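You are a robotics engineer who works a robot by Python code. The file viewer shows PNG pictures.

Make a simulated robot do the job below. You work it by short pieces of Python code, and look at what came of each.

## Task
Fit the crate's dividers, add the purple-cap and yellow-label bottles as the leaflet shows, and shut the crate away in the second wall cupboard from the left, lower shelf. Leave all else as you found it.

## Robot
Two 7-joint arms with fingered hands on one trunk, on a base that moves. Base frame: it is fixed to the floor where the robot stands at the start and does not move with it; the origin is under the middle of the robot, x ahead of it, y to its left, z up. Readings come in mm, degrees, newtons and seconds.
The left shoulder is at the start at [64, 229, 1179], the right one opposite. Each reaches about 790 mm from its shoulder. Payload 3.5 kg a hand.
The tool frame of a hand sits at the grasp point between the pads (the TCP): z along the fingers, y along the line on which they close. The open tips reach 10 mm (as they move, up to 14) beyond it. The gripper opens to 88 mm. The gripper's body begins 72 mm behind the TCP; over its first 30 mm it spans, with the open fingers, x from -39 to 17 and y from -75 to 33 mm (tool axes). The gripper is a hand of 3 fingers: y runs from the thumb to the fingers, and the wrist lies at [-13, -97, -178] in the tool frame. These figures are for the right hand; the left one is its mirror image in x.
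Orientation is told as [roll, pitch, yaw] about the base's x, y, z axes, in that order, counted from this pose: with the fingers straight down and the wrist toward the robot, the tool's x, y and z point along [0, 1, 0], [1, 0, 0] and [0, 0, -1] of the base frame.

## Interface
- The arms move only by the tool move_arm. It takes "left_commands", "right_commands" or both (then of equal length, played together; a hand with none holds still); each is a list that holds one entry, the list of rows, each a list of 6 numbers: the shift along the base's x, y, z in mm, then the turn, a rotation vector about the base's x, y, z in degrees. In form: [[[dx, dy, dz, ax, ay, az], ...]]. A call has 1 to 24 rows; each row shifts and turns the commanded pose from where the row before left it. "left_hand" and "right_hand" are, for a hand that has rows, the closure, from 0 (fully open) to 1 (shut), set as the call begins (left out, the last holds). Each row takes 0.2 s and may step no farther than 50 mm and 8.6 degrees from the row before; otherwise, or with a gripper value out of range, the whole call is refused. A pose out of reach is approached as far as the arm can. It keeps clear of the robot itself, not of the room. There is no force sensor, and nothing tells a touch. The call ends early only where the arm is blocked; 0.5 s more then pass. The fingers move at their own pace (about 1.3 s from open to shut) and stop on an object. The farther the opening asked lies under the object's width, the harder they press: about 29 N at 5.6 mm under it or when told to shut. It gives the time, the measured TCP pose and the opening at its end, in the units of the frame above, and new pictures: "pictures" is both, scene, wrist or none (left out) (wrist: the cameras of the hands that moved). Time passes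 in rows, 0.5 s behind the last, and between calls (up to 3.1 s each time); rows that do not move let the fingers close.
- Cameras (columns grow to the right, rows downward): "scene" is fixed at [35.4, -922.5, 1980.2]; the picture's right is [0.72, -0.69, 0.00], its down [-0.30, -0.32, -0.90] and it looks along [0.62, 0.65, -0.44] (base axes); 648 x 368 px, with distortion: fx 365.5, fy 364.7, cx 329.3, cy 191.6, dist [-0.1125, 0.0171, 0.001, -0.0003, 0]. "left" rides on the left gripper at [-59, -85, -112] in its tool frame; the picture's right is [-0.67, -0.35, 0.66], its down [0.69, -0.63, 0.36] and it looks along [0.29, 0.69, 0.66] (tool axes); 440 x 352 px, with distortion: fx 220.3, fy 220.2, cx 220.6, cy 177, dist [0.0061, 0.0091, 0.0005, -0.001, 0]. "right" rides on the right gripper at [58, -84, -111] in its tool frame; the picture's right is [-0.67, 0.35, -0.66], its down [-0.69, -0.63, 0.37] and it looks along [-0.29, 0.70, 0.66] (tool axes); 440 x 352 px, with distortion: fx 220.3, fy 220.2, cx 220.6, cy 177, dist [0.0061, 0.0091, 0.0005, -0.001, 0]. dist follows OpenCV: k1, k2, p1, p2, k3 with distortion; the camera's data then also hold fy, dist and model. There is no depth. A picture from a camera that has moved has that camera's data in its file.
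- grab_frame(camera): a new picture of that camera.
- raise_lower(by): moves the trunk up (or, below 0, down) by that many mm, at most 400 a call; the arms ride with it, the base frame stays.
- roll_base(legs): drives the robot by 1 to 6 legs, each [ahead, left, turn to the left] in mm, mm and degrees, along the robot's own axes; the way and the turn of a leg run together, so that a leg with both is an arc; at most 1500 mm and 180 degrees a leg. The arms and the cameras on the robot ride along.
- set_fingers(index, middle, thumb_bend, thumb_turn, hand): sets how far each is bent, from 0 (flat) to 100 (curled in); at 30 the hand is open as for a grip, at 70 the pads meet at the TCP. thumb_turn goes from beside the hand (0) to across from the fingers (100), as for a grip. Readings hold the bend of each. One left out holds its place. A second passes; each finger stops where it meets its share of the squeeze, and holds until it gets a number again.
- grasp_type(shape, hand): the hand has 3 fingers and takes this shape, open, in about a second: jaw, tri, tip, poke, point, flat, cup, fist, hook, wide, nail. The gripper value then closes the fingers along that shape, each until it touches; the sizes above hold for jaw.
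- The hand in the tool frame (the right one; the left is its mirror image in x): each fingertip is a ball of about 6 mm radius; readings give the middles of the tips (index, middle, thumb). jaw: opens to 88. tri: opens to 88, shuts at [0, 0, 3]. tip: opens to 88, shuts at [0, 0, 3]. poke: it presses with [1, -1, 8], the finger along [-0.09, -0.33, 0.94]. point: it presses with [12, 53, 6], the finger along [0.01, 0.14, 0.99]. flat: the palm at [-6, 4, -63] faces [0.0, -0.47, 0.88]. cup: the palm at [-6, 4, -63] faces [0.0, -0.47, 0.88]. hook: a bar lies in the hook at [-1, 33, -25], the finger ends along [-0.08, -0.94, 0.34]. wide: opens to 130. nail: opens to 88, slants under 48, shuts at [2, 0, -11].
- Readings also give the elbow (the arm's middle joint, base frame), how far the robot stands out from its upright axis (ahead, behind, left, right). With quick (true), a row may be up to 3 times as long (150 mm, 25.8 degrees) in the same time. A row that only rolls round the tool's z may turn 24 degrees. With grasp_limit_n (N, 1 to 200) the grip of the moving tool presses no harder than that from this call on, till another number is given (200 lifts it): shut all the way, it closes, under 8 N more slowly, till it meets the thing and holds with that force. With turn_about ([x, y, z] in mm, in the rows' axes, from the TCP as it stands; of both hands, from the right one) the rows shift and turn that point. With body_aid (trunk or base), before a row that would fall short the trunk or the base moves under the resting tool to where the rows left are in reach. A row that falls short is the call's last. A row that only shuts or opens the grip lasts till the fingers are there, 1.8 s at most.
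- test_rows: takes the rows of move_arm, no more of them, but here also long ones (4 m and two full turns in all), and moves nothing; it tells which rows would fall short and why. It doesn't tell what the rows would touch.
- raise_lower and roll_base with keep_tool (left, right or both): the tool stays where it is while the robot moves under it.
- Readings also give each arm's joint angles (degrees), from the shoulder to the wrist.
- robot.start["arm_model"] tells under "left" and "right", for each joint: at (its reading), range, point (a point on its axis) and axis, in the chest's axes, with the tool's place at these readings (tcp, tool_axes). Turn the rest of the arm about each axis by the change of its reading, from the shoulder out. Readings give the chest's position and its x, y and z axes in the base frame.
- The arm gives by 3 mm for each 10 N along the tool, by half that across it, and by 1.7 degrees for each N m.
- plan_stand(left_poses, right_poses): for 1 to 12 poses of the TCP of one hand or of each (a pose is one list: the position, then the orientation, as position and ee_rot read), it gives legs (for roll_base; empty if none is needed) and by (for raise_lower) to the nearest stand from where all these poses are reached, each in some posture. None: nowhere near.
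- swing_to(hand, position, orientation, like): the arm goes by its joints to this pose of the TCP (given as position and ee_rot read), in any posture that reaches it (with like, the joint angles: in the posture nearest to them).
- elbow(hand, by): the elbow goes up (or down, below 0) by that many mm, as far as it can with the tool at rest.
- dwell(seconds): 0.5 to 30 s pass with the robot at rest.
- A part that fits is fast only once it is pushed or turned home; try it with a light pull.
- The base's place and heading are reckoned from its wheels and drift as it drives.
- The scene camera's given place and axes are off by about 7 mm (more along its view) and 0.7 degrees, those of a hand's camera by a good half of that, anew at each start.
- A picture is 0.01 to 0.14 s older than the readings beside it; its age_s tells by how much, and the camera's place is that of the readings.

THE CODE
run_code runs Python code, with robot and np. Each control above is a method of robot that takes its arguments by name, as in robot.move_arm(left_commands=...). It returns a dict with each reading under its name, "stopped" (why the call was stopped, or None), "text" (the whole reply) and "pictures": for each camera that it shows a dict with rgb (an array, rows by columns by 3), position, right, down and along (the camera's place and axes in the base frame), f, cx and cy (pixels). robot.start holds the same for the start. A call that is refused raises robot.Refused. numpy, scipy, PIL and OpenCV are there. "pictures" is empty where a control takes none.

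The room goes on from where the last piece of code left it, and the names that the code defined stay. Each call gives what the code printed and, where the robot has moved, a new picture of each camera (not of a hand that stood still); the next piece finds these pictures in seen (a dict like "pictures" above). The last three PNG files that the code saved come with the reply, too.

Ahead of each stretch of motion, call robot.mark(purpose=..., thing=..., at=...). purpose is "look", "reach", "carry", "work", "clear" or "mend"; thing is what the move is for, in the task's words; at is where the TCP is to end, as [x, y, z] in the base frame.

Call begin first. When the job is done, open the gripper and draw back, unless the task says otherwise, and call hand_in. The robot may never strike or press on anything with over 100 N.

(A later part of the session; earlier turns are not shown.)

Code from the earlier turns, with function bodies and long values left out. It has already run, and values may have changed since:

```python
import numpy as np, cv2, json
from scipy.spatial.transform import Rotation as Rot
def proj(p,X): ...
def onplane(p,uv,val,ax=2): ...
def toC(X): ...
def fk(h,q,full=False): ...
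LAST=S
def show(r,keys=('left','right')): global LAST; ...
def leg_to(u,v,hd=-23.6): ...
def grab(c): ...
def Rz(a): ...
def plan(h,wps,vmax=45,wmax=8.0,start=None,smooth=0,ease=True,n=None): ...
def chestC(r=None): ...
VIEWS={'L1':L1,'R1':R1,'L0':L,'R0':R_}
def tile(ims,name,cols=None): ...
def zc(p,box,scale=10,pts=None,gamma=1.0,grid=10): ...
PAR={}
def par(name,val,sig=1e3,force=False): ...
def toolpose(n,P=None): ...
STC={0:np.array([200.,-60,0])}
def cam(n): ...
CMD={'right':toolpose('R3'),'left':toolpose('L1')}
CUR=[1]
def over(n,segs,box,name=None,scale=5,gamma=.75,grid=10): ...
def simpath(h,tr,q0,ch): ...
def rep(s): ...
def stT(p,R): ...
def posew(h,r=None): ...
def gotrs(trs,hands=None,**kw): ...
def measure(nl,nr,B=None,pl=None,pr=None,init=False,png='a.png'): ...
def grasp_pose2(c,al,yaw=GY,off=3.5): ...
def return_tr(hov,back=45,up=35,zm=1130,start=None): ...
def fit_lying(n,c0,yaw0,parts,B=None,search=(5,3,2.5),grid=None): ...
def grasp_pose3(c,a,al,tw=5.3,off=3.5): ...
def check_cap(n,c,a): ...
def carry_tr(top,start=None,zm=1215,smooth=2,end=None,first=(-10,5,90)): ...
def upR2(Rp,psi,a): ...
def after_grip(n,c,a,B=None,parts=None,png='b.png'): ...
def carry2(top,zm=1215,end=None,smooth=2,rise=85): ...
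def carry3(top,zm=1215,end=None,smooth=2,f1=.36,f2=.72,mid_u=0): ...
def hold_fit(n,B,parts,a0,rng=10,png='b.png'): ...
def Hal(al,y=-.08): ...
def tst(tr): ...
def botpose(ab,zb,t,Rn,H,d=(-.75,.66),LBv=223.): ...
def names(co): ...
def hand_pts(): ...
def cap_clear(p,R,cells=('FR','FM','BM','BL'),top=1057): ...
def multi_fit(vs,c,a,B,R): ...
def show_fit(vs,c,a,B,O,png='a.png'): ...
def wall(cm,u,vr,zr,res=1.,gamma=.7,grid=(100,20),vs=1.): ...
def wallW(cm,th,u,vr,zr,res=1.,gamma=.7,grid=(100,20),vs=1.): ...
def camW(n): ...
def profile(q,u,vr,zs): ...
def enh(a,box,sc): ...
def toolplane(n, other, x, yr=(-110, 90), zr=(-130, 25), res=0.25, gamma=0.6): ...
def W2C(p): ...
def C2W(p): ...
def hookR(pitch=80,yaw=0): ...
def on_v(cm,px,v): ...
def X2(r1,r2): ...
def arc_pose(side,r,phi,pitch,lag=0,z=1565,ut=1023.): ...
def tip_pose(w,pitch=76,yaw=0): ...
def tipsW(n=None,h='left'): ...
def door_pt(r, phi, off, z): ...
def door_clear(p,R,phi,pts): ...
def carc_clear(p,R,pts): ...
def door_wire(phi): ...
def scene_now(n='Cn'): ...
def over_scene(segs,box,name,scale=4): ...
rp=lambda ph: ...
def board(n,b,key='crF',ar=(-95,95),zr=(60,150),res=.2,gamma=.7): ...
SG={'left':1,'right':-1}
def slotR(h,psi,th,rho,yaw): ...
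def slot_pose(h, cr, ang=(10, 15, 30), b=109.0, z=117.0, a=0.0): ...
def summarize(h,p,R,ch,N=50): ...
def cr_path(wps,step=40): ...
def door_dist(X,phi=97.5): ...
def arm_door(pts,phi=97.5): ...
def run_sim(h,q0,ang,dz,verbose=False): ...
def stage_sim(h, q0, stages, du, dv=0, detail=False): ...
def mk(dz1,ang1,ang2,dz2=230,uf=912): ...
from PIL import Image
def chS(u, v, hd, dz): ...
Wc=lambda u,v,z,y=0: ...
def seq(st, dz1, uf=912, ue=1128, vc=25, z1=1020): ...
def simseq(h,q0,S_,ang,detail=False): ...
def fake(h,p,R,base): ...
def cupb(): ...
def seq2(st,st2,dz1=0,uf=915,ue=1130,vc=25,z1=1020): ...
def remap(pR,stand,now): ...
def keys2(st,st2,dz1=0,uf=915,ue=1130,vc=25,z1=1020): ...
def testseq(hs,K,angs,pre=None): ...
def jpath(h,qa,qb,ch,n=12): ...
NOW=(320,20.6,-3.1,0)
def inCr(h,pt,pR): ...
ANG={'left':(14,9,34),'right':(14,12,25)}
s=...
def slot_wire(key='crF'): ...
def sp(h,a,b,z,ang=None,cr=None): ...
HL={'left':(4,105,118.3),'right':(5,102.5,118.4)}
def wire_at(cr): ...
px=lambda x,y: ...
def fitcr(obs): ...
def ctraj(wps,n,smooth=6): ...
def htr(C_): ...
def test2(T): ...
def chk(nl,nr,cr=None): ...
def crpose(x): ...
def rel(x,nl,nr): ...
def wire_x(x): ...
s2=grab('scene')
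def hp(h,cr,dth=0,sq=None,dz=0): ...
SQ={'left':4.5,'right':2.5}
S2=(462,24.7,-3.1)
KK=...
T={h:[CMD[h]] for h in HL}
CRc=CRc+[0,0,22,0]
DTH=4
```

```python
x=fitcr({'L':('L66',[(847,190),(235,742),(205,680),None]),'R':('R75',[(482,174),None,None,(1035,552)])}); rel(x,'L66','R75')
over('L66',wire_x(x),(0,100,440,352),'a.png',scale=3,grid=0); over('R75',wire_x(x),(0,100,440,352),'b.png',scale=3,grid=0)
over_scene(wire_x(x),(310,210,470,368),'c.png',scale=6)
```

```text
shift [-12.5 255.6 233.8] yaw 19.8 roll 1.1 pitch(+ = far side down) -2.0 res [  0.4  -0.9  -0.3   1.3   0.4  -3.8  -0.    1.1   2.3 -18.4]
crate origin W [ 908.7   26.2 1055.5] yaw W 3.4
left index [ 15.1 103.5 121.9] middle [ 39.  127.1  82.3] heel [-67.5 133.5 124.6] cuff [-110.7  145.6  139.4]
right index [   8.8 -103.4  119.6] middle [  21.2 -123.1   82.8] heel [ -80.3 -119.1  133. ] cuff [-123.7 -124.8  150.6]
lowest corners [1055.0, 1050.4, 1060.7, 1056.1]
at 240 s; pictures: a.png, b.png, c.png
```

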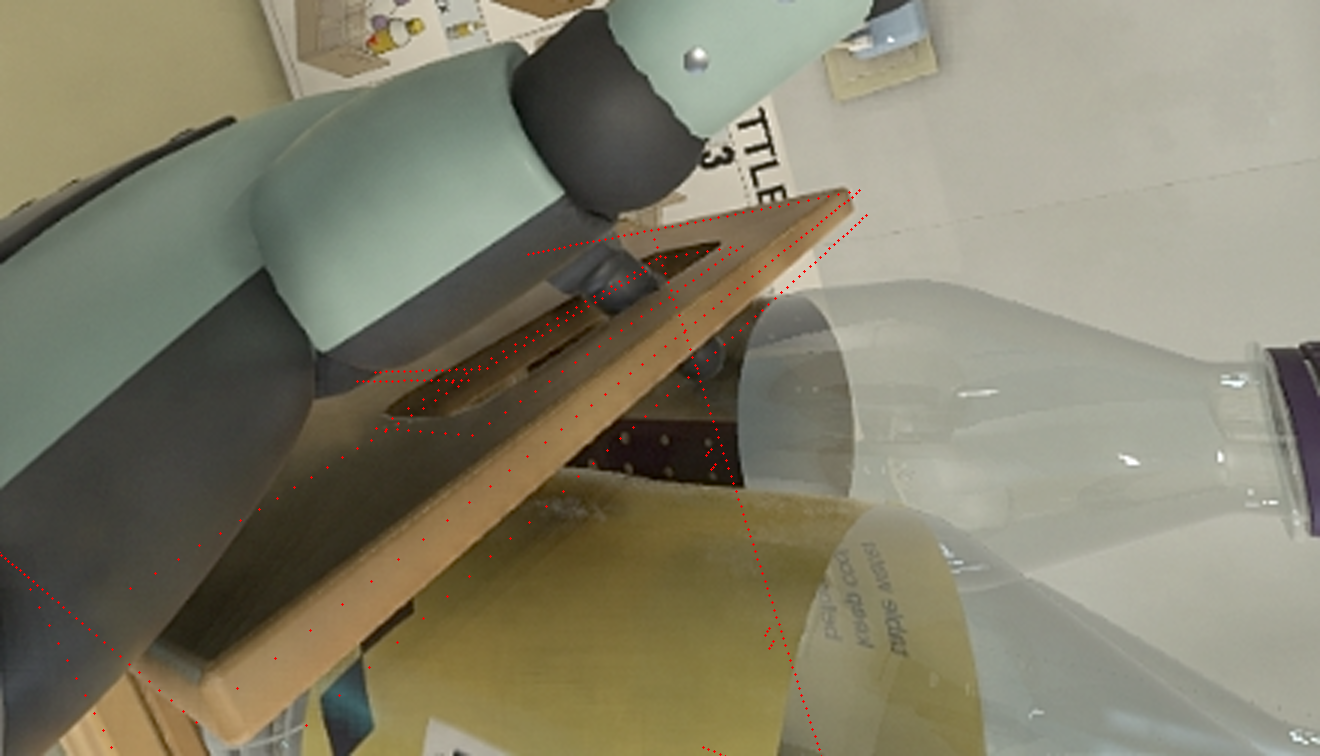

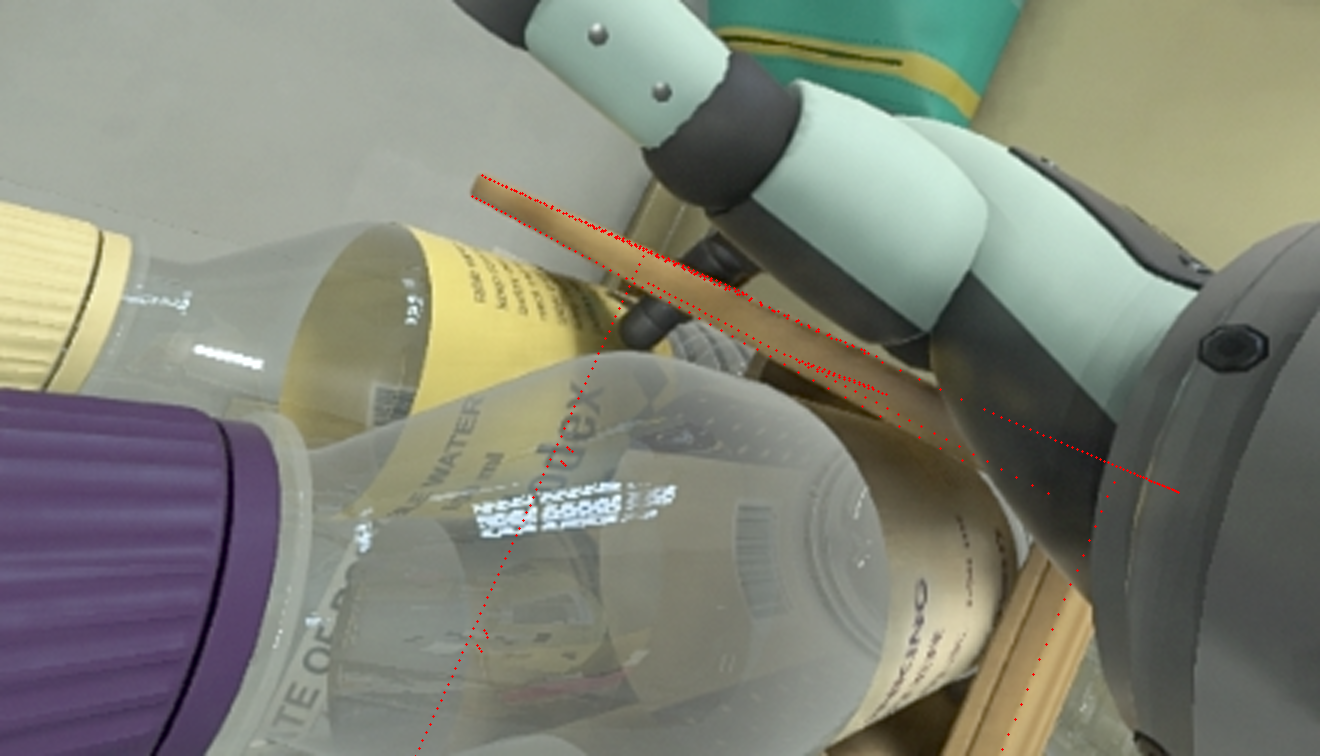

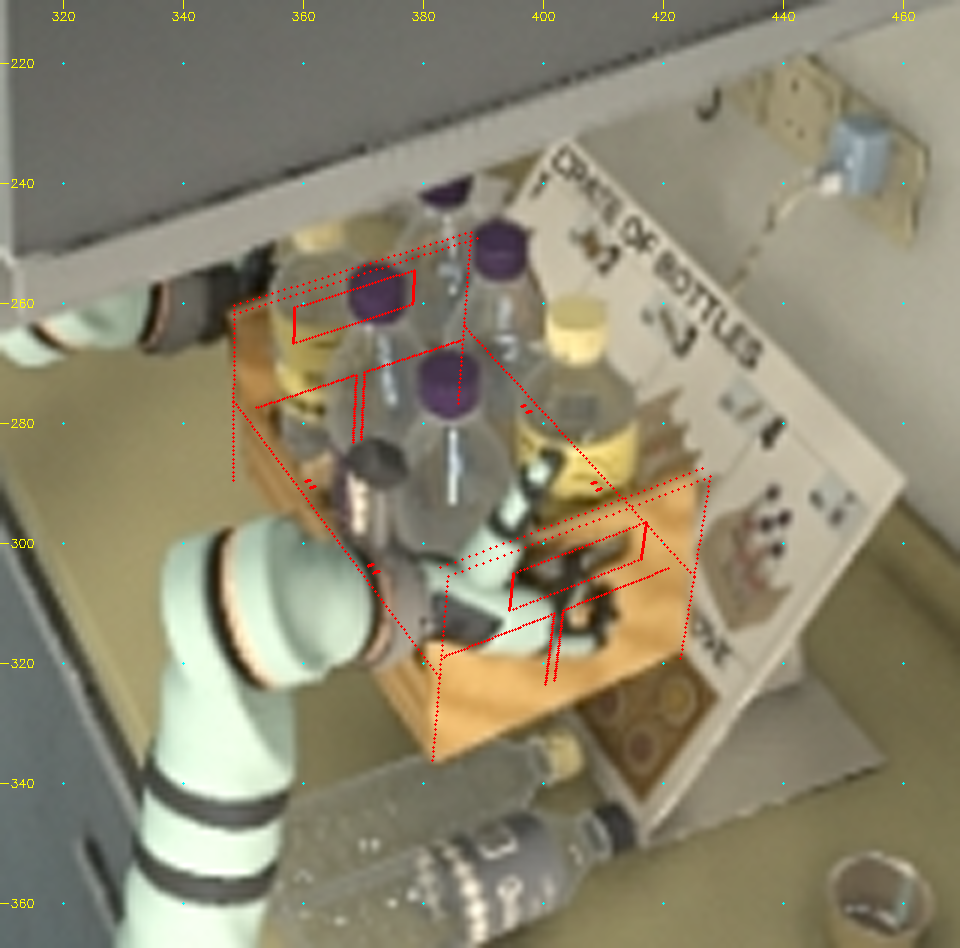

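```python
b4={h:posew(h) for h in HL}; print(LAST['trunk travel left (down, up)'],LAST['chest position'])
r=robot.raise_lower(by=228); show(r); print(r['trunk travel left (down, up)'],r['chest position'],r['chest axes'])
for h in HL:
    p,R=posew(h); print(h,(p-b4[h][0]).round(1),np.degrees(Rot.from_matrix(R@b4[h][1].T).as_rotvec()).round(2))
dzT=np.mean([posew(h)[0][2]-b4[h][0][2] for h in HL]); CRc=CRc+[0,0,dzT,0]
chk('L67','R76')
```

```text
[-226.0, 229.0] [318.9, -117.1, 1148.7]
t 247.0 stopped None
left C [ 910.9  127.6 1402. ] gap 100.1 z [ 0.816 -0.575  0.061] y [ 0.498  0.644 -0.581] q [88.0, 62.8, -75.5, 116.4, 50.9, -83.0, -126.7] elbow [ 603.8  427.7 1453.3]
right C [ 916.3  -75.1 1401.2] gap 110.0 z [ 0.755  0.654 -0.053] y [ 0.553 -0.678 -0.485] q [51.7, 6.5, -8.7, 105.7, 32.7, -100.7, 160.4] elbow [ 583.9 -224.3 1216. ]
[-454.0, 1.0] [281.9, -97.9, 1378.8] [[0.8935, -0.449, -0.0039], [0.449, 0.8935, -0.0006], [0.0038, -0.0012, 1.0]]
left [  2.6   1.3 226.6] [0.05 0.06 0.24]
right [  0.4   0.6 228.2] [ 0.13 -0.   -0.05]
left [72.0, 30.0, 22.0, 7.0] [-3.5, -1.4, 1.8] [  3.3 104.7 122.2] [ 27.2 129.8  82.6]
right [68.0, 33.0, 15.0, 3.0] [0.6, 7.7, 2.9] [   7.7 -102.9  112.8] [  21.5 -120.8   77.2]
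at 248 s; pictures: scene, right, left, a.png, b.png
```

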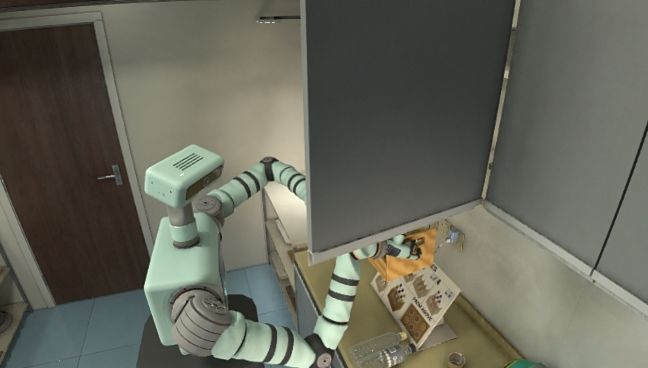

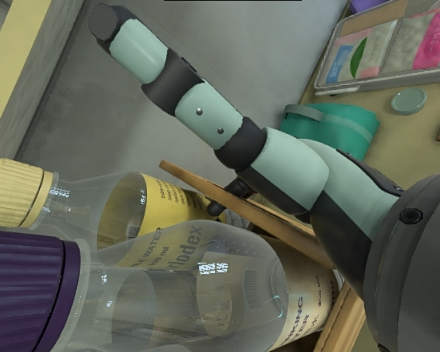

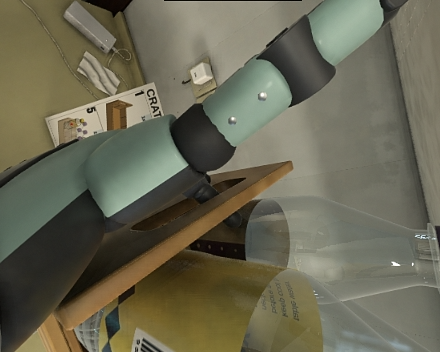

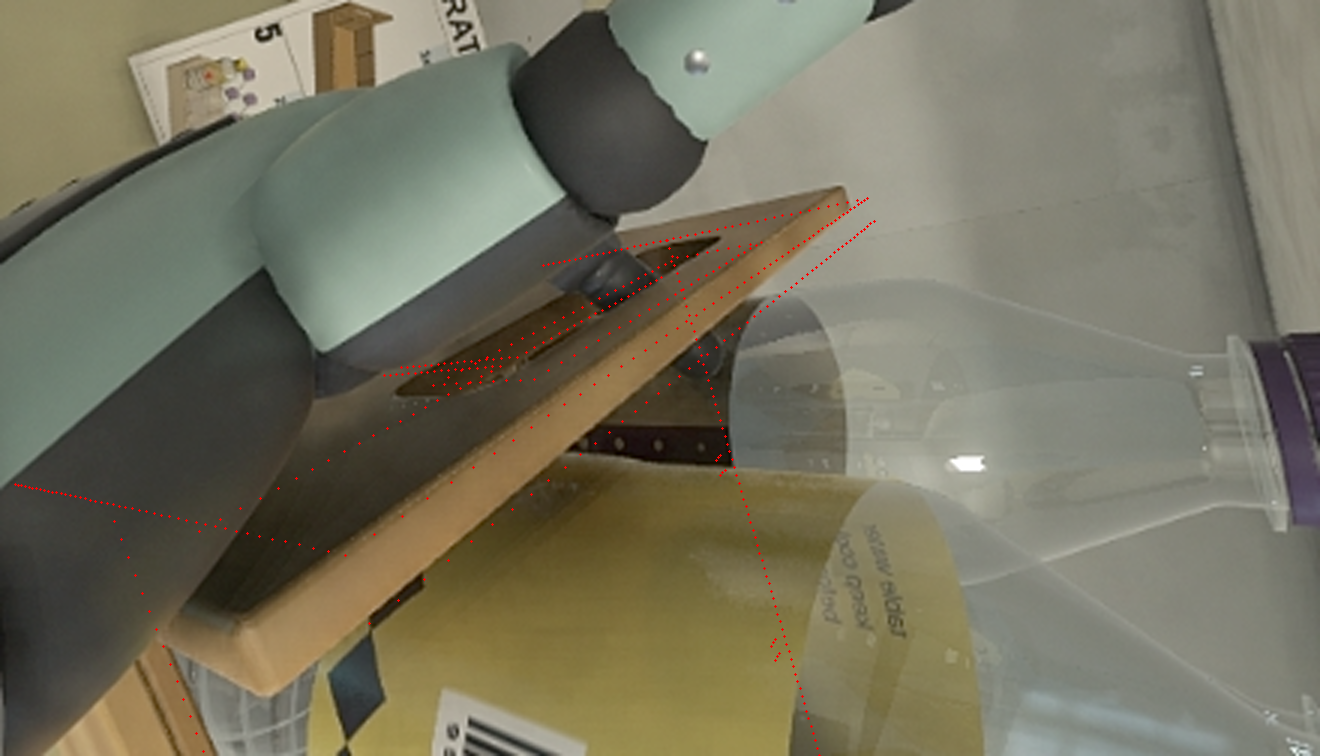

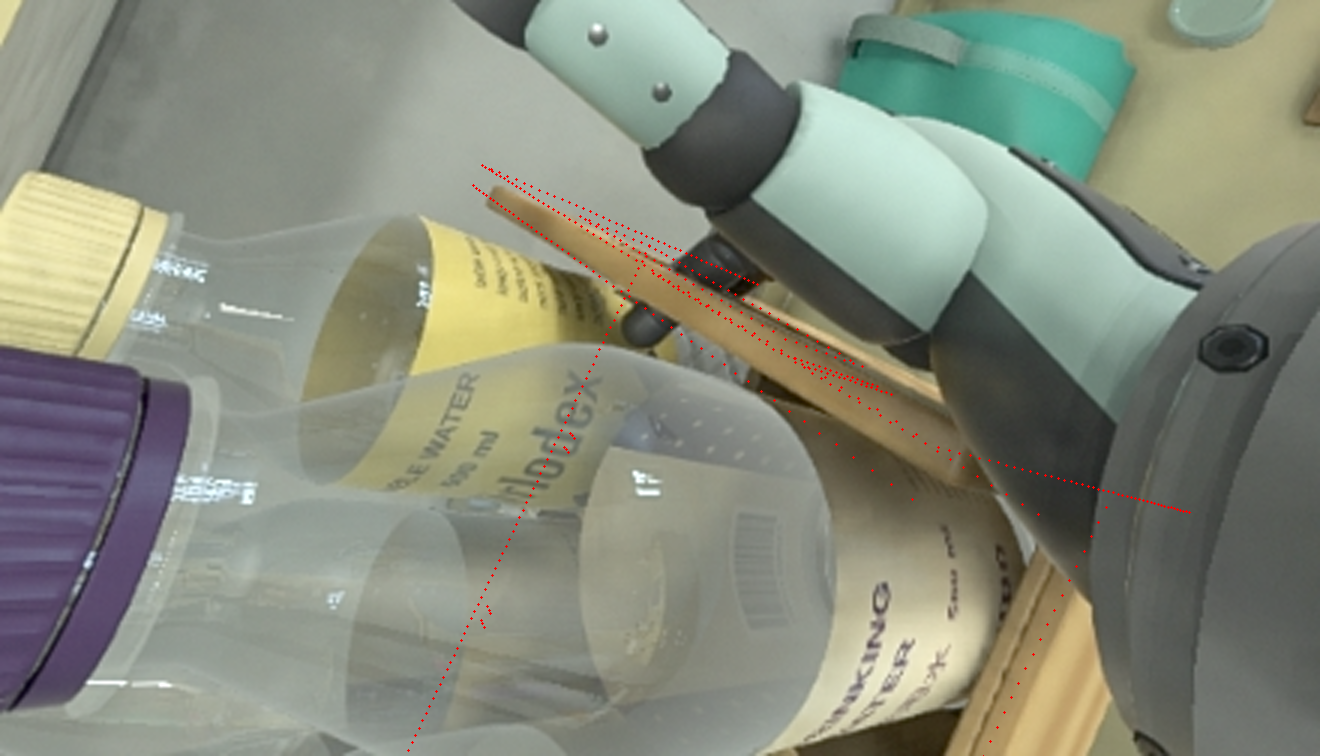

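```python
chH=chestC(); print(chH[0],LAST['stands out'])
def chS(u,v,hd,dz):
    Q=Rz(hd+3.1); return Q@(chH[0]-[320,20.6,0])+[u,v,dz],Q@chH[1]
NOW=(320,20.6,-3.1,0)
for h in HL: CMD[h]=hp(h,CRc,DTH,SQ)
x=fitcr({'L':('L67',[(842,187),(268,697),(240,620),None]),'R':('R76',[(497,186),(950,487),(962,455),None])}); rel(x,'L67','R76')
for ub in (470,490,505):
    S2=(ub,20.6+(ub-320)*.029,-3.1)
    KK=[np.r_[NOW,Wc(912,25,1430)],np.r_[NOW,Wc(912,25,1584)],np.r_[S2,0,Wc(1110,25,1582)],np.r_[S2,0,Wc(1145,25,1580)],np.r_[S2,0,Wc(1145,25,1540)]]
    for dth in (4,0):
        T={h:[CMD[h]]+[remap(hp(h,w[4:],dth,SQ),w[:4],NOW) for w in KK] for h in HL}; print(ub,dth,test2(T))
        for h in HL:
            tr=plan(h,T[h][1:],start=T[h][0]); s=simpath(h,tr,LAST[h+'_joint angles'],chH); print('    ',h,rep(s))
```

```text
[ 297.51682375   23.14648105 1378.8       ] [631.0, 261.0, 488.0, 302.0]
shift [-11.8 258.5 460.4] yaw 18.5 roll 1.6 pitch(+ = far side down) 0.4 res [ 0.2  0.5 -0.3  0.3  0.2 -0.4 -0.   0.7 -0.6  1.1  0.6 -3.7]
crate origin W [ 904.3   29.7 1282.1] yaw W 2.1
left index [ 13.7 102.8 121.9] middle [ 38.8 125.9  81.8] heel [-69.6 130.2 121.2] cuff [-113.6  141.3  134.2]
right index [  10.6 -104.9  118.2] middle [  24.  -124.3   83.1] heel [ -78.2 -123.8  131.5] cuff [-122.1 -130.3  147.3]
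lowest corners [1285.9, 1279.4, 1284.8, 1278.2]
470 4 left hand would fall short: row 4 (row 4: joint 7 at its end (1 is at the shoulder); short by 27.0 mm and 0.0 degrees; another posture of the arm reaches the last pose; with body_aid the robot looks for a place from which the rows are in reach)
left 
     left err 8 marg 0(j7) q6min 65 step 18 trav 277 q0 [88, 62, -76, 116, 51, -83, -126] qe [121, 51, -85, 66, 87, -65, -170] elb [595, 338, 1584]
     right err 0 marg 15(j7) q6min 86 step 21 trav 302 q0 [51, 4, -6, 106, 32, -100, 157] qe [102, 9, 14, 49, 29, -92, 144] elb [631, -166, 1477]
470 0 every row is in reach
left 
     left err 0 marg 0(j7) q6min 58 step 24 trav 293 q0 [88, 62, -76, 116, 51, -83, -126] qe [124, 53, -92, 70, 83, -58, -164] elb [586, 343, 1593]
     right err 0 marg 15(j7) q6min 85 step 18 trav 262 q0 [51, 4, -6, 106, 32, -100, 157] qe [98, 8, 12, 54, 28, -89, 144] elb [636, -168, 1458]
490 4 every row is in reach
left 
     left err 1 marg 0(j7) q6min 71 step 12 trav 261 q0 [88, 62, -76, 116, 51, -83, -126] qe [120, 54, -80, 73, 86, -71, -166] elb [593, 352, 1580]
     right err 0 marg 15(j7) q6min 95 step 16 trav 262 q0 [51, 4, -6, 106, 32, -100, 157] qe [99, 7, 16, 57, 30, -99, 147] elb [634, -161, 1460]
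490 0 every row is in reach
left 
     left err 0 marg 3(j7) q6min 73 step 11 trav 223 q0 [88, 62, -76, 116, 51, -83, -126] qe [112, 54, -69, 76, 76, -73, -163] elb [607, 360, 1554]
     right err 0 marg 15(j7) q6min 93 step 14 trav 232 q0 [51, 4, -6, 106, 32, -100, 157] qe [96, 7, 14, 62, 29, -96, 146] elb [638, -164, 1443]
505 4 every row is in reach
left 
     left err 0 marg 3(j7) q6min 80 step 11 trav 228 q0 [88, 62, -76, 116, 51, -83, -126] qe [113, 54, -67, 77, 82, -80, -163] elb [603, 361, 1559]
     right err 0 marg 15(j7) q6min 100 step 15 trav 233 q0 [51, 4, -6, 106, 32, -100, 157] qe [98, 5, 17, 63, 31, -104, 148] elb [635, -156, 1450]
505 0 every row is in reach
left 
     left err 0 marg 6(j7) q6min 76 step 10 trav 210 q0 [88, 62, -76, 116, 51, -83, -126] qe [112, 55, -68, 80, 77, -76, -160] elb [603, 368, 1554]
     right err 0 marg 15(j7) q6min 99 step 14 trav 207 q0 [51, 4, -6, 106, 32, -100, 157] qe [95, 5, 15, 67, 30, -101, 148] elb [638, -159, 1434]
at 254 s; pictures: scene
```

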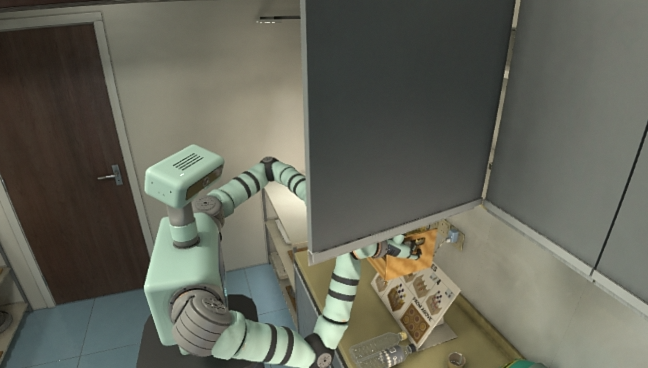

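```python
C_=ctraj([CRc,Wc(912,24,1500),Wc(925,23,1586)],15); N_=len(C_)-1; DZ={'left':0,'right':4}
T={h:[CMD[h]]+[hp(h,c,4-1.5*k/N_,SQ,DZ[h]*k/N_) for k,c in enumerate(C_) if k] for h in HL}; DTH=2.5
t_=test2(T); print(t_)
assert t_.startswith('every')
r=gotrs(T); CRc=C_[-1]; print(r['chest position'],r['trunk travel left (down, up)'])
chk('L68','R77')
tile([over('L68',cupb(),(0,0,440,352),None,scale=2,grid=0),over('R77',cupb(),(0,0,440,352),None,scale=2,grid=0)],'c.png')
```

```text
every row is in reach
left 
t 258.1 stopped None
left C [ 924.   126.1 1704.2] gap 100.5 z [ 0.816 -0.573  0.08 ] y [ 0.509  0.644 -0.571] q [117.8, 55.0, -64.1, 76.5, 86.4, -86.6, -163.9] elbow [ 585.6  359.  1577.3]
right C [ 929.   -76.4 1708.4] gap 108.3 z [ 0.753  0.657 -0.035] y [ 0.566 -0.674 -0.474] q [103.6, 12.7, 7.3, 62.2, 43.4, -111.1, 157.7] elbow [ 626.3 -183.5 1489.6]
  read-cmd [4.1 5.1 0.9] [0.59 0.08 0.69]
  read-cmd [1.3 0.1 1.4] [-0.67  0.28 -0.35]
[281.0, -96.9, 1376.5] [-454.0, 1.0]
left [72.0, 30.0, 22.0, 7.0] [-2.8, 0.5, 2.0] [  5.2 106.2 120.6] [ 27.8 129.8  81.3]
right [70.0, 33.0, 15.0, 3.0] [1.0, 5.8, 1.7] [   6.1 -101.6  119.2] [  23.1 -119.1   82.6]
at 260 s; pictures: scene, right, left, a.png, b.png, c.png
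```

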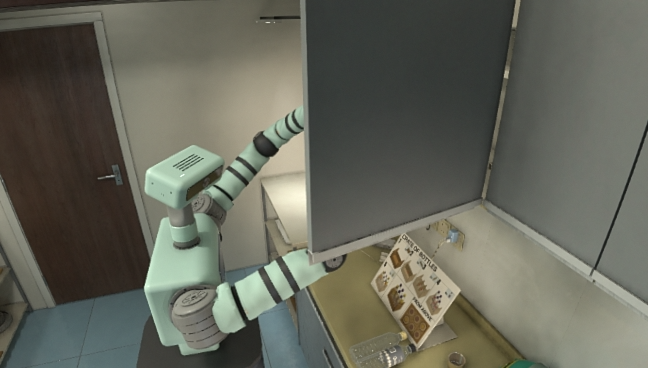

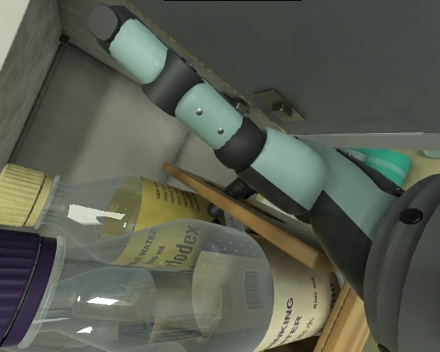

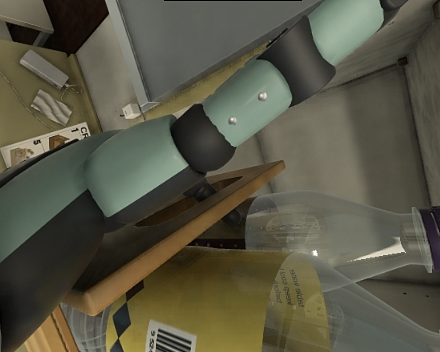

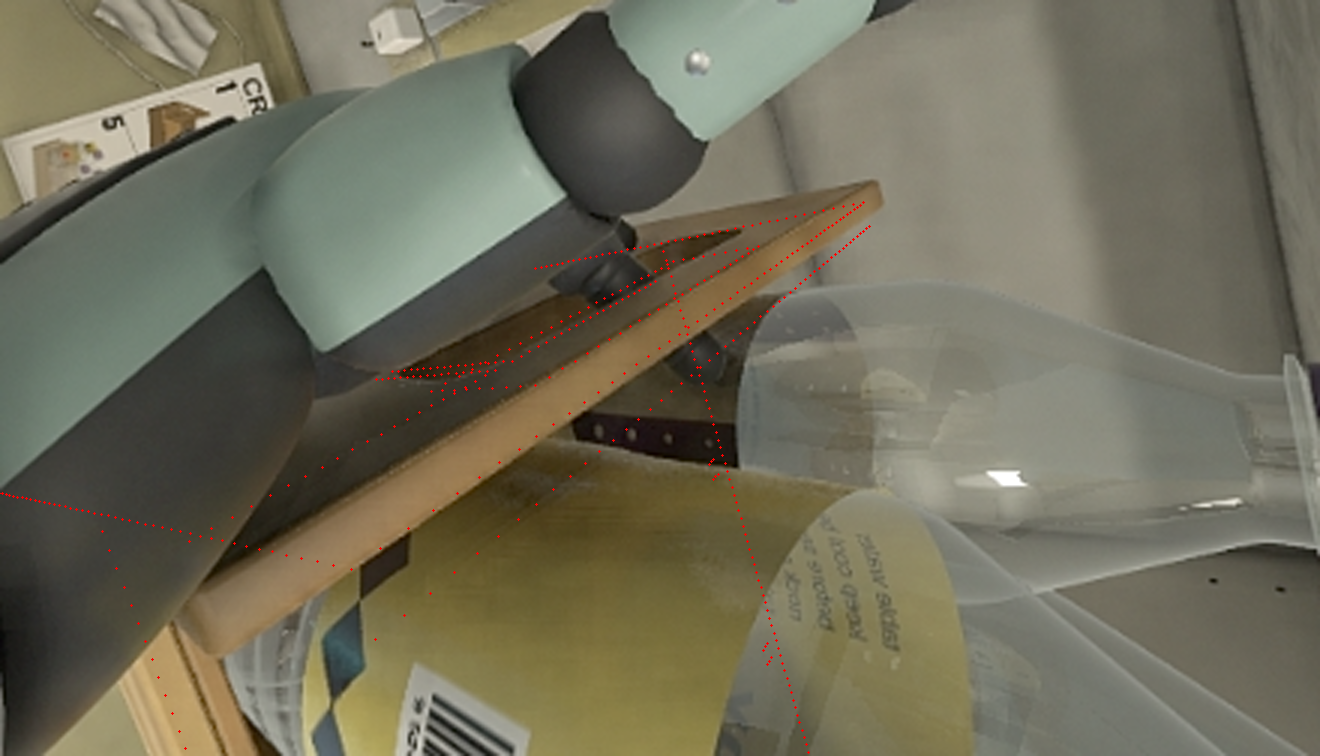

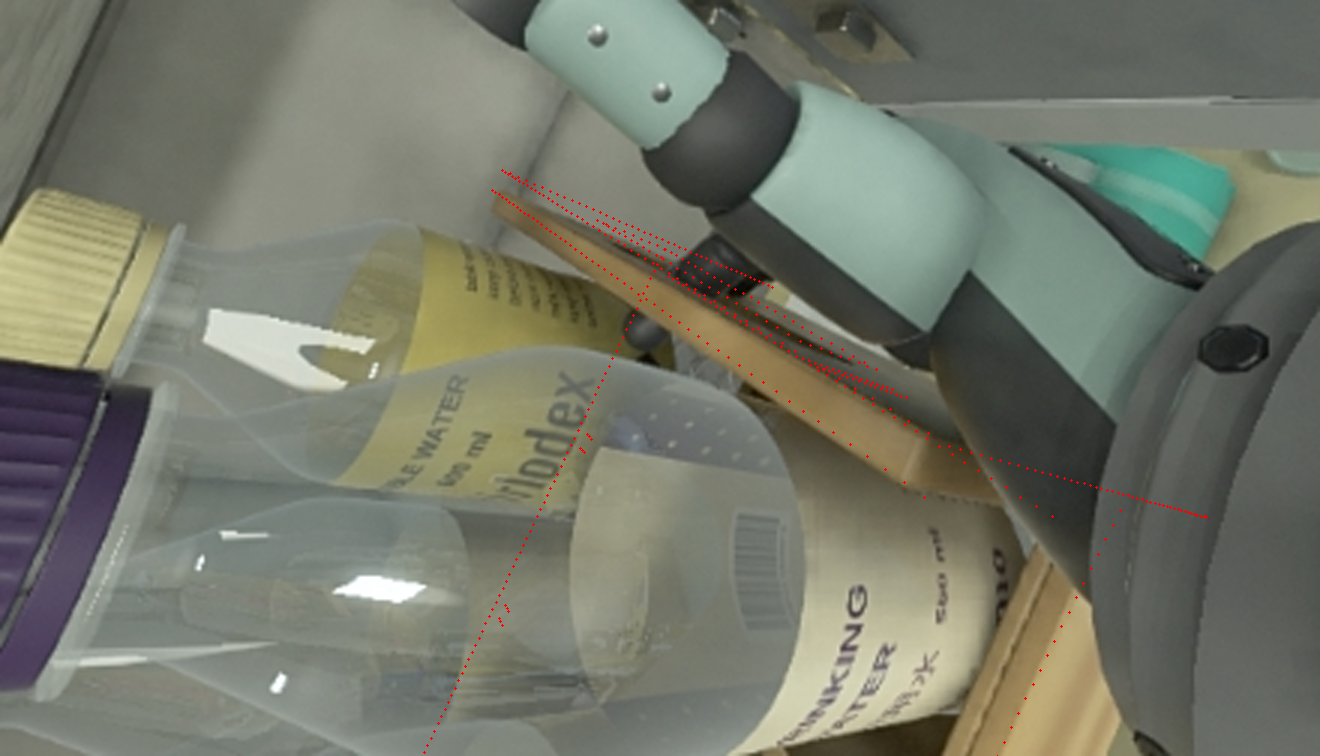

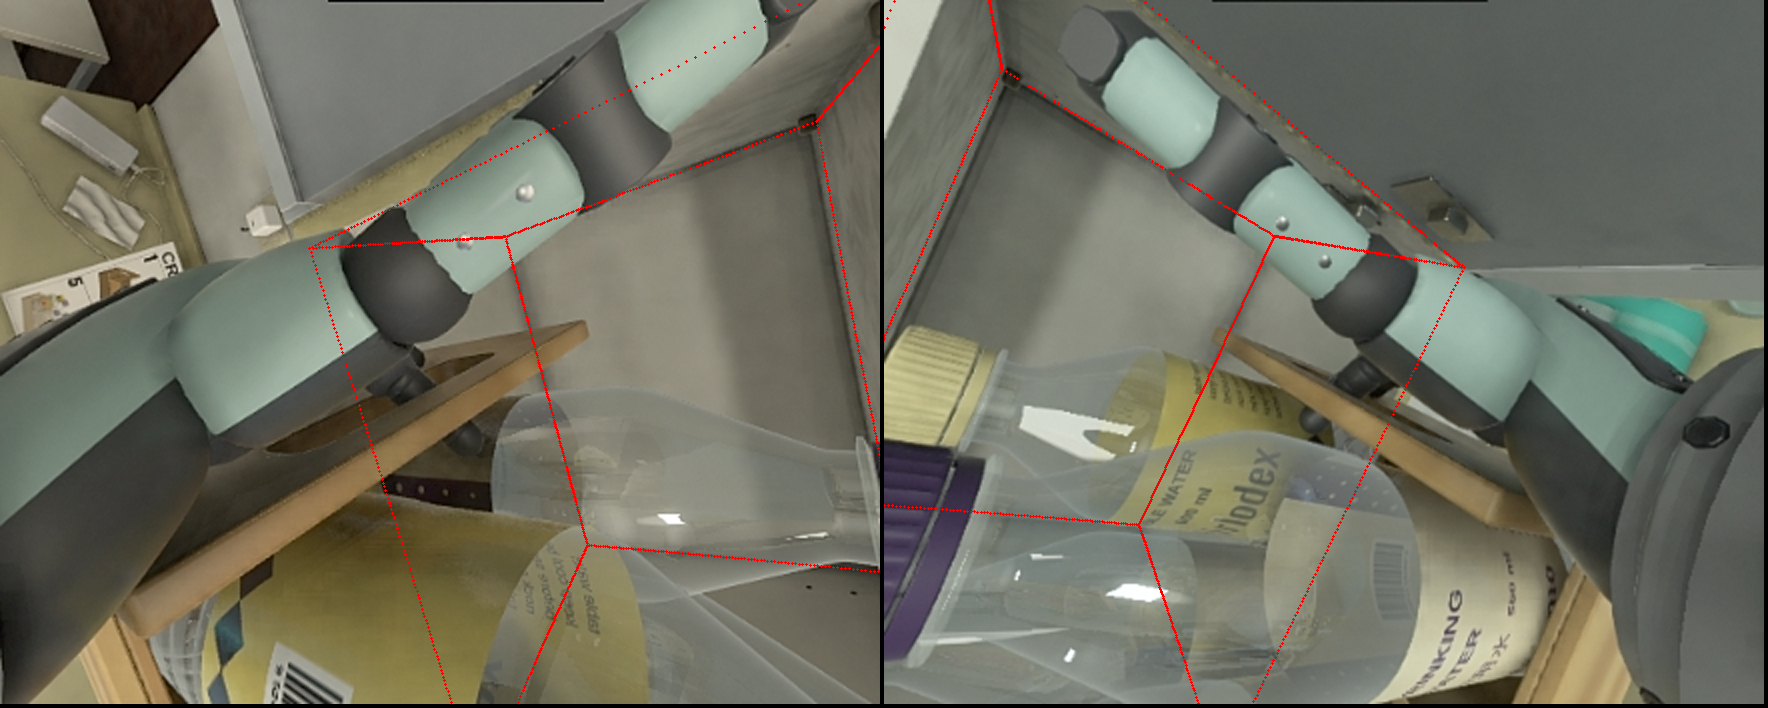

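```python
x=fitcr({'L':('L68',[(875,182),(218,657),(190,598),None]),'R':('R77',[(503,192),(905,483),(918,432),None])}); rel(x,'L68','R77')
chH=chestC(); q=np.array(LAST['right_joint angles']); pts=fk('right',q,True)[2]@chH[1].T+chH[0]; print(pts.round(0))
for d in (0,90,175): print(d,round(arm_door(pts+[d,d*.029,0]),1),[round(door_dist(p+[d,d*.029,0])) for p in pts[3:]])
for h,n in (('left','L68'),('right','R77')):
    pR=toolpose(n); sx=-SG[h]
    print(h,{nm:C2W(pR[0]+pR[1]@np.array(pt,float)).round(0).tolist() for nm,pt in (('mcp',(17*sx,33,-72)),('thumb',(91*sx,-33,-71)),('wrist',(-13*sx,-97,-178)),('cam',(58*sx,-84,-111)))})
s3=grab('scene'); im=zc(s3,(160,190,400,368),5,None,.9,0).copy(); c=cam('C')
for p in pts: u,v=proj(c,p)[0]; cv2.circle(im,(int((u-160+.5)*5),int((v-190+.5)*5)),4,(255,0,0),-1)
dist=np.linalg.norm(pts[3]-c['position']); print('mm per zoomed px at elbow',(pts[3]-c['position'])@c['along']/365/5)
Image.fromarray(im).save('a.png')
over('R77',door_wire(97.5),(0,0,440,352),'b.png',scale=3,grid=0)
```

```text
shift [  4.3 259.7 762. ] yaw 739.6 roll -2.0 pitch(+ = far side down) -1.6 res [-19.1  -0.9   0.1   3.    0.4  -1.5  -8.9   0.2   0.3  -0.9   0.5   1. ]
crate origin W [ 925.    23.2 1583.7] yaw W 723.2
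left index [ 14.4 101.3 126.1] middle [ 37.3 125.   86.9] heel [-69.3 129.3 129.8] cuff [-112.9  140.5  144.2]
right index [   3.8 -106.1  117.8] middle [  18.8 -123.2   80.2] heel [ -83.3 -124.9  129.7] cuff [-127.1 -131.8  145.7]
lowest corners [1577.4, 1585.7, 1581.8, 1590.1]
[[ 324. -149. 1378.]
 [ 340. -210. 1401.]
 [ 428. -202. 1419.]
 [ 628. -177. 1489.]
 [ 680. -159. 1567.]
 [ 732. -120. 1751.]
 [ 784. -114. 1733.]]
0 85.2 [91, 89, 119, 117]
90 73.9 [81, 77, 107, 105]
175 63.3 [72, 66, 96, 94]
left {'mcp': [892.0, 201.0, 1694.0], 'thumb': [880.0, 196.0, 1792.0], 'wrist': [730.0, 168.0, 1735.0], 'cam': [812.0, 171.0, 1791.0]}
right {'mcp': [894.0, -150.0, 1709.0], 'thumb': [883.0, -129.0, 1805.0], 'wrist': [732.0, -117.0, 1748.0], 'cam': [814.0, -108.0, 1802.0]}
mm per zoomed px at elbow 0.4572593790393381
at 260 s; pictures: a.png, b.png
```

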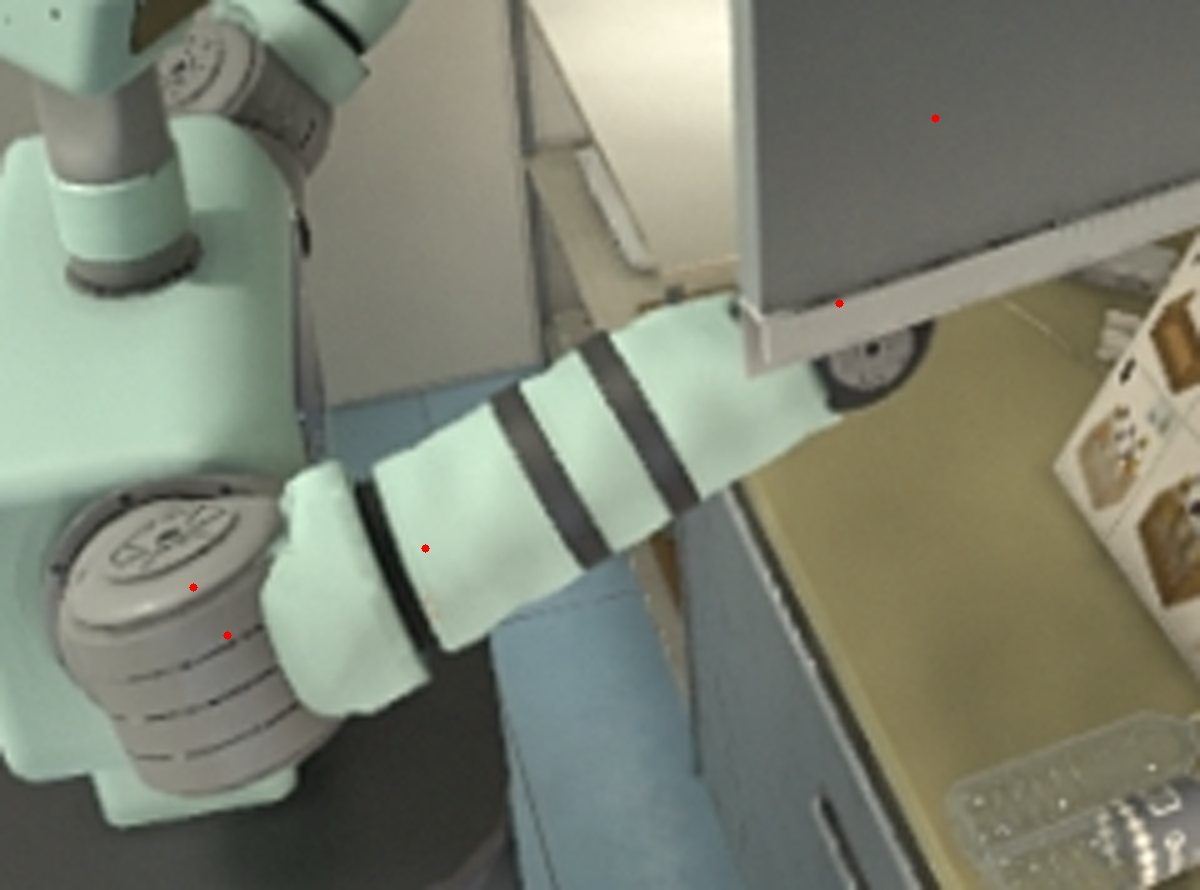

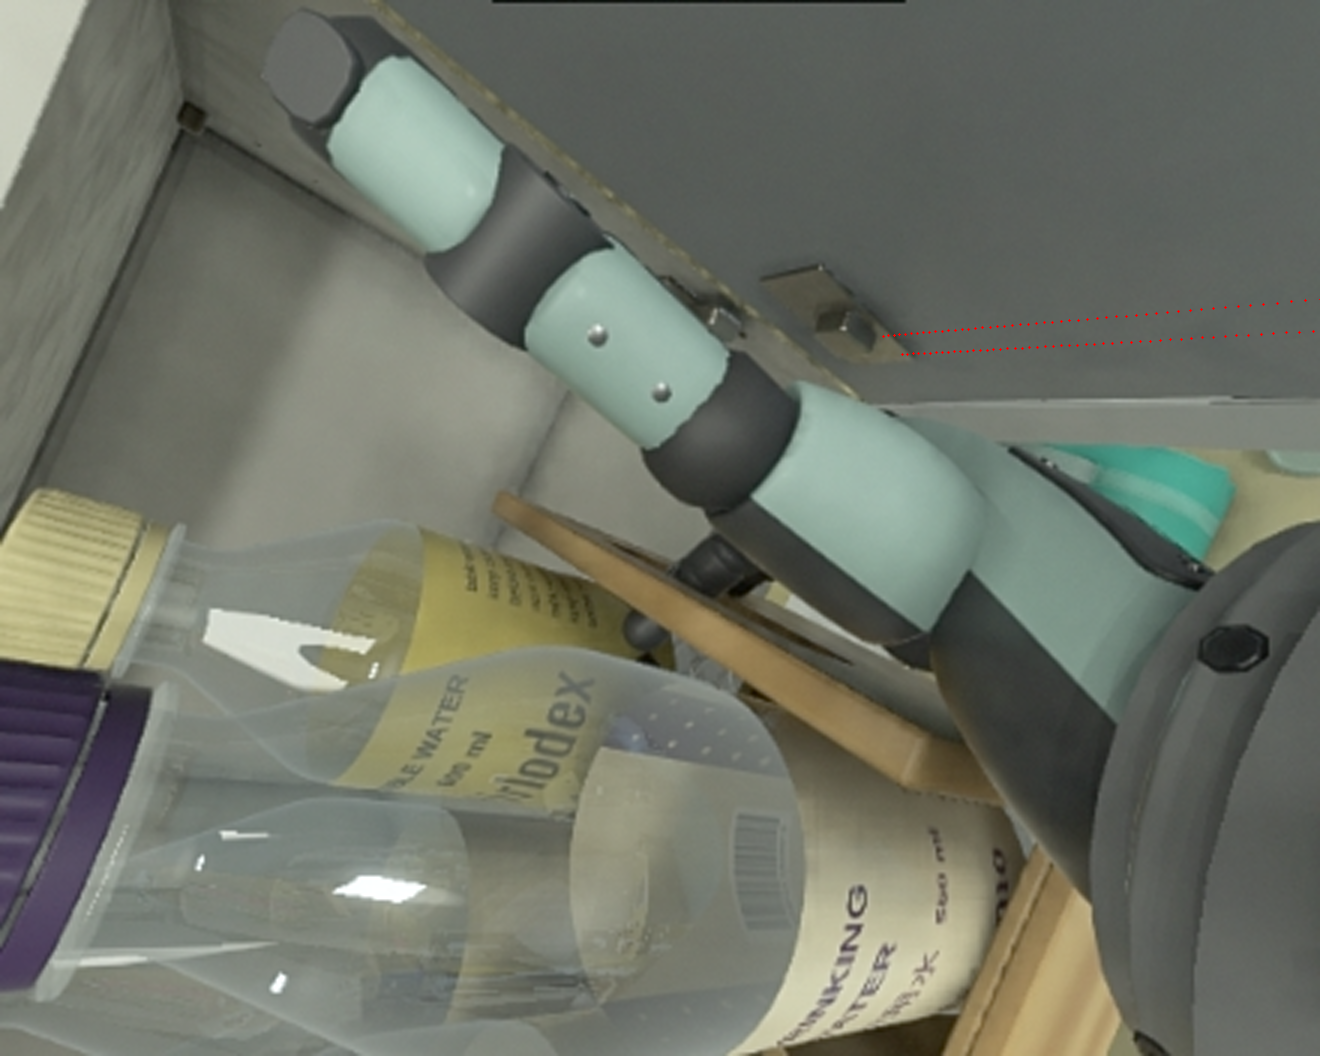

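```python
c=camW('R77'); print([onplane(c,np.array(p)/3,1534).round(0) for p in ((1050,445),(1200,448),(1310,450))])
leg=leg_to(495,29,LAST['robot x, y, heading'][2]); print(leg)
b4={h:posew(h) for h in HL}
r=robot.roll_base(legs=[leg]); show(r); bp=toC([*r['robot x, y, heading'][:2],0]); print(r['robot x, y, heading'],bp)
CUR[0]=4; STC[4]=np.array([495,29,0.]); par('st4',PAR['st3'].copy(),[5,5,.8,.3])
dB=np.mean([posew(h)[0]-b4[h][0] for h in HL],0); print(dB,[(posew(h)[0]-b4[h][0]).round(1) for h in HL])
CRc=CRc+np.r_[dB,0]
for h in HL: CMD[h]=(CMD[h][0]+dB,CMD[h][1])
print(C2W(CRc[:3]))
chk('L69','R78')
tile([over('L69',cupb(),(0,0,440,352),None,scale=2,grid=0),over('R78',cupb(),(0,0,440,352),None,scale=2,grid=0)],'c.png')
```

```text
[array([ 948., -201., 1534.]), array([ 899., -210., 1534.]), array([ 871., -215., 1534.])]
[174.20092086638456, 17.768121489769293, 0.0]
t 267.4 stopped None
left C [1097.1  136.9 1704.2] gap 100.6 z [ 0.817 -0.572  0.08 ] y [ 0.507  0.645 -0.572] q [117.8, 55.1, -64.1, 76.8, 86.5, -86.7, -163.6] elbow [ 761.   366.6 1576.6]
right C [1104.2  -65.8 1707.4] gap 107.7 z [ 0.752  0.659 -0.034] y [ 0.569 -0.673 -0.473] q [103.6, 12.7, 7.2, 62.2, 43.3, -110.9, 157.7] elbow [ 803.  -172.3 1486.6]
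[467.8, -172.0, -26.7] [497.5  29.7   0. ]
[174.1491586   10.66237164  -0.5       ] [array([173.1,  10.8,   0. ]), array([175.2,  10.5,  -1. ])]
[1099.38396265   28.64350811 1585.5       ]
left [72.0, 30.0, 22.0, 7.0] [-2.8, 0.5, 2.0] [  3.5 105.4 122. ] [ 26.8 129.4  82.7]
right [71.0, 33.0, 15.0, 3.0] [1.2, 4.8, 2.2] [   6.4 -101.2  120.3] [  23.8 -120.3   84.1]
at 268 s; pictures: scene, right, left, a.png, b.png, c.png
```

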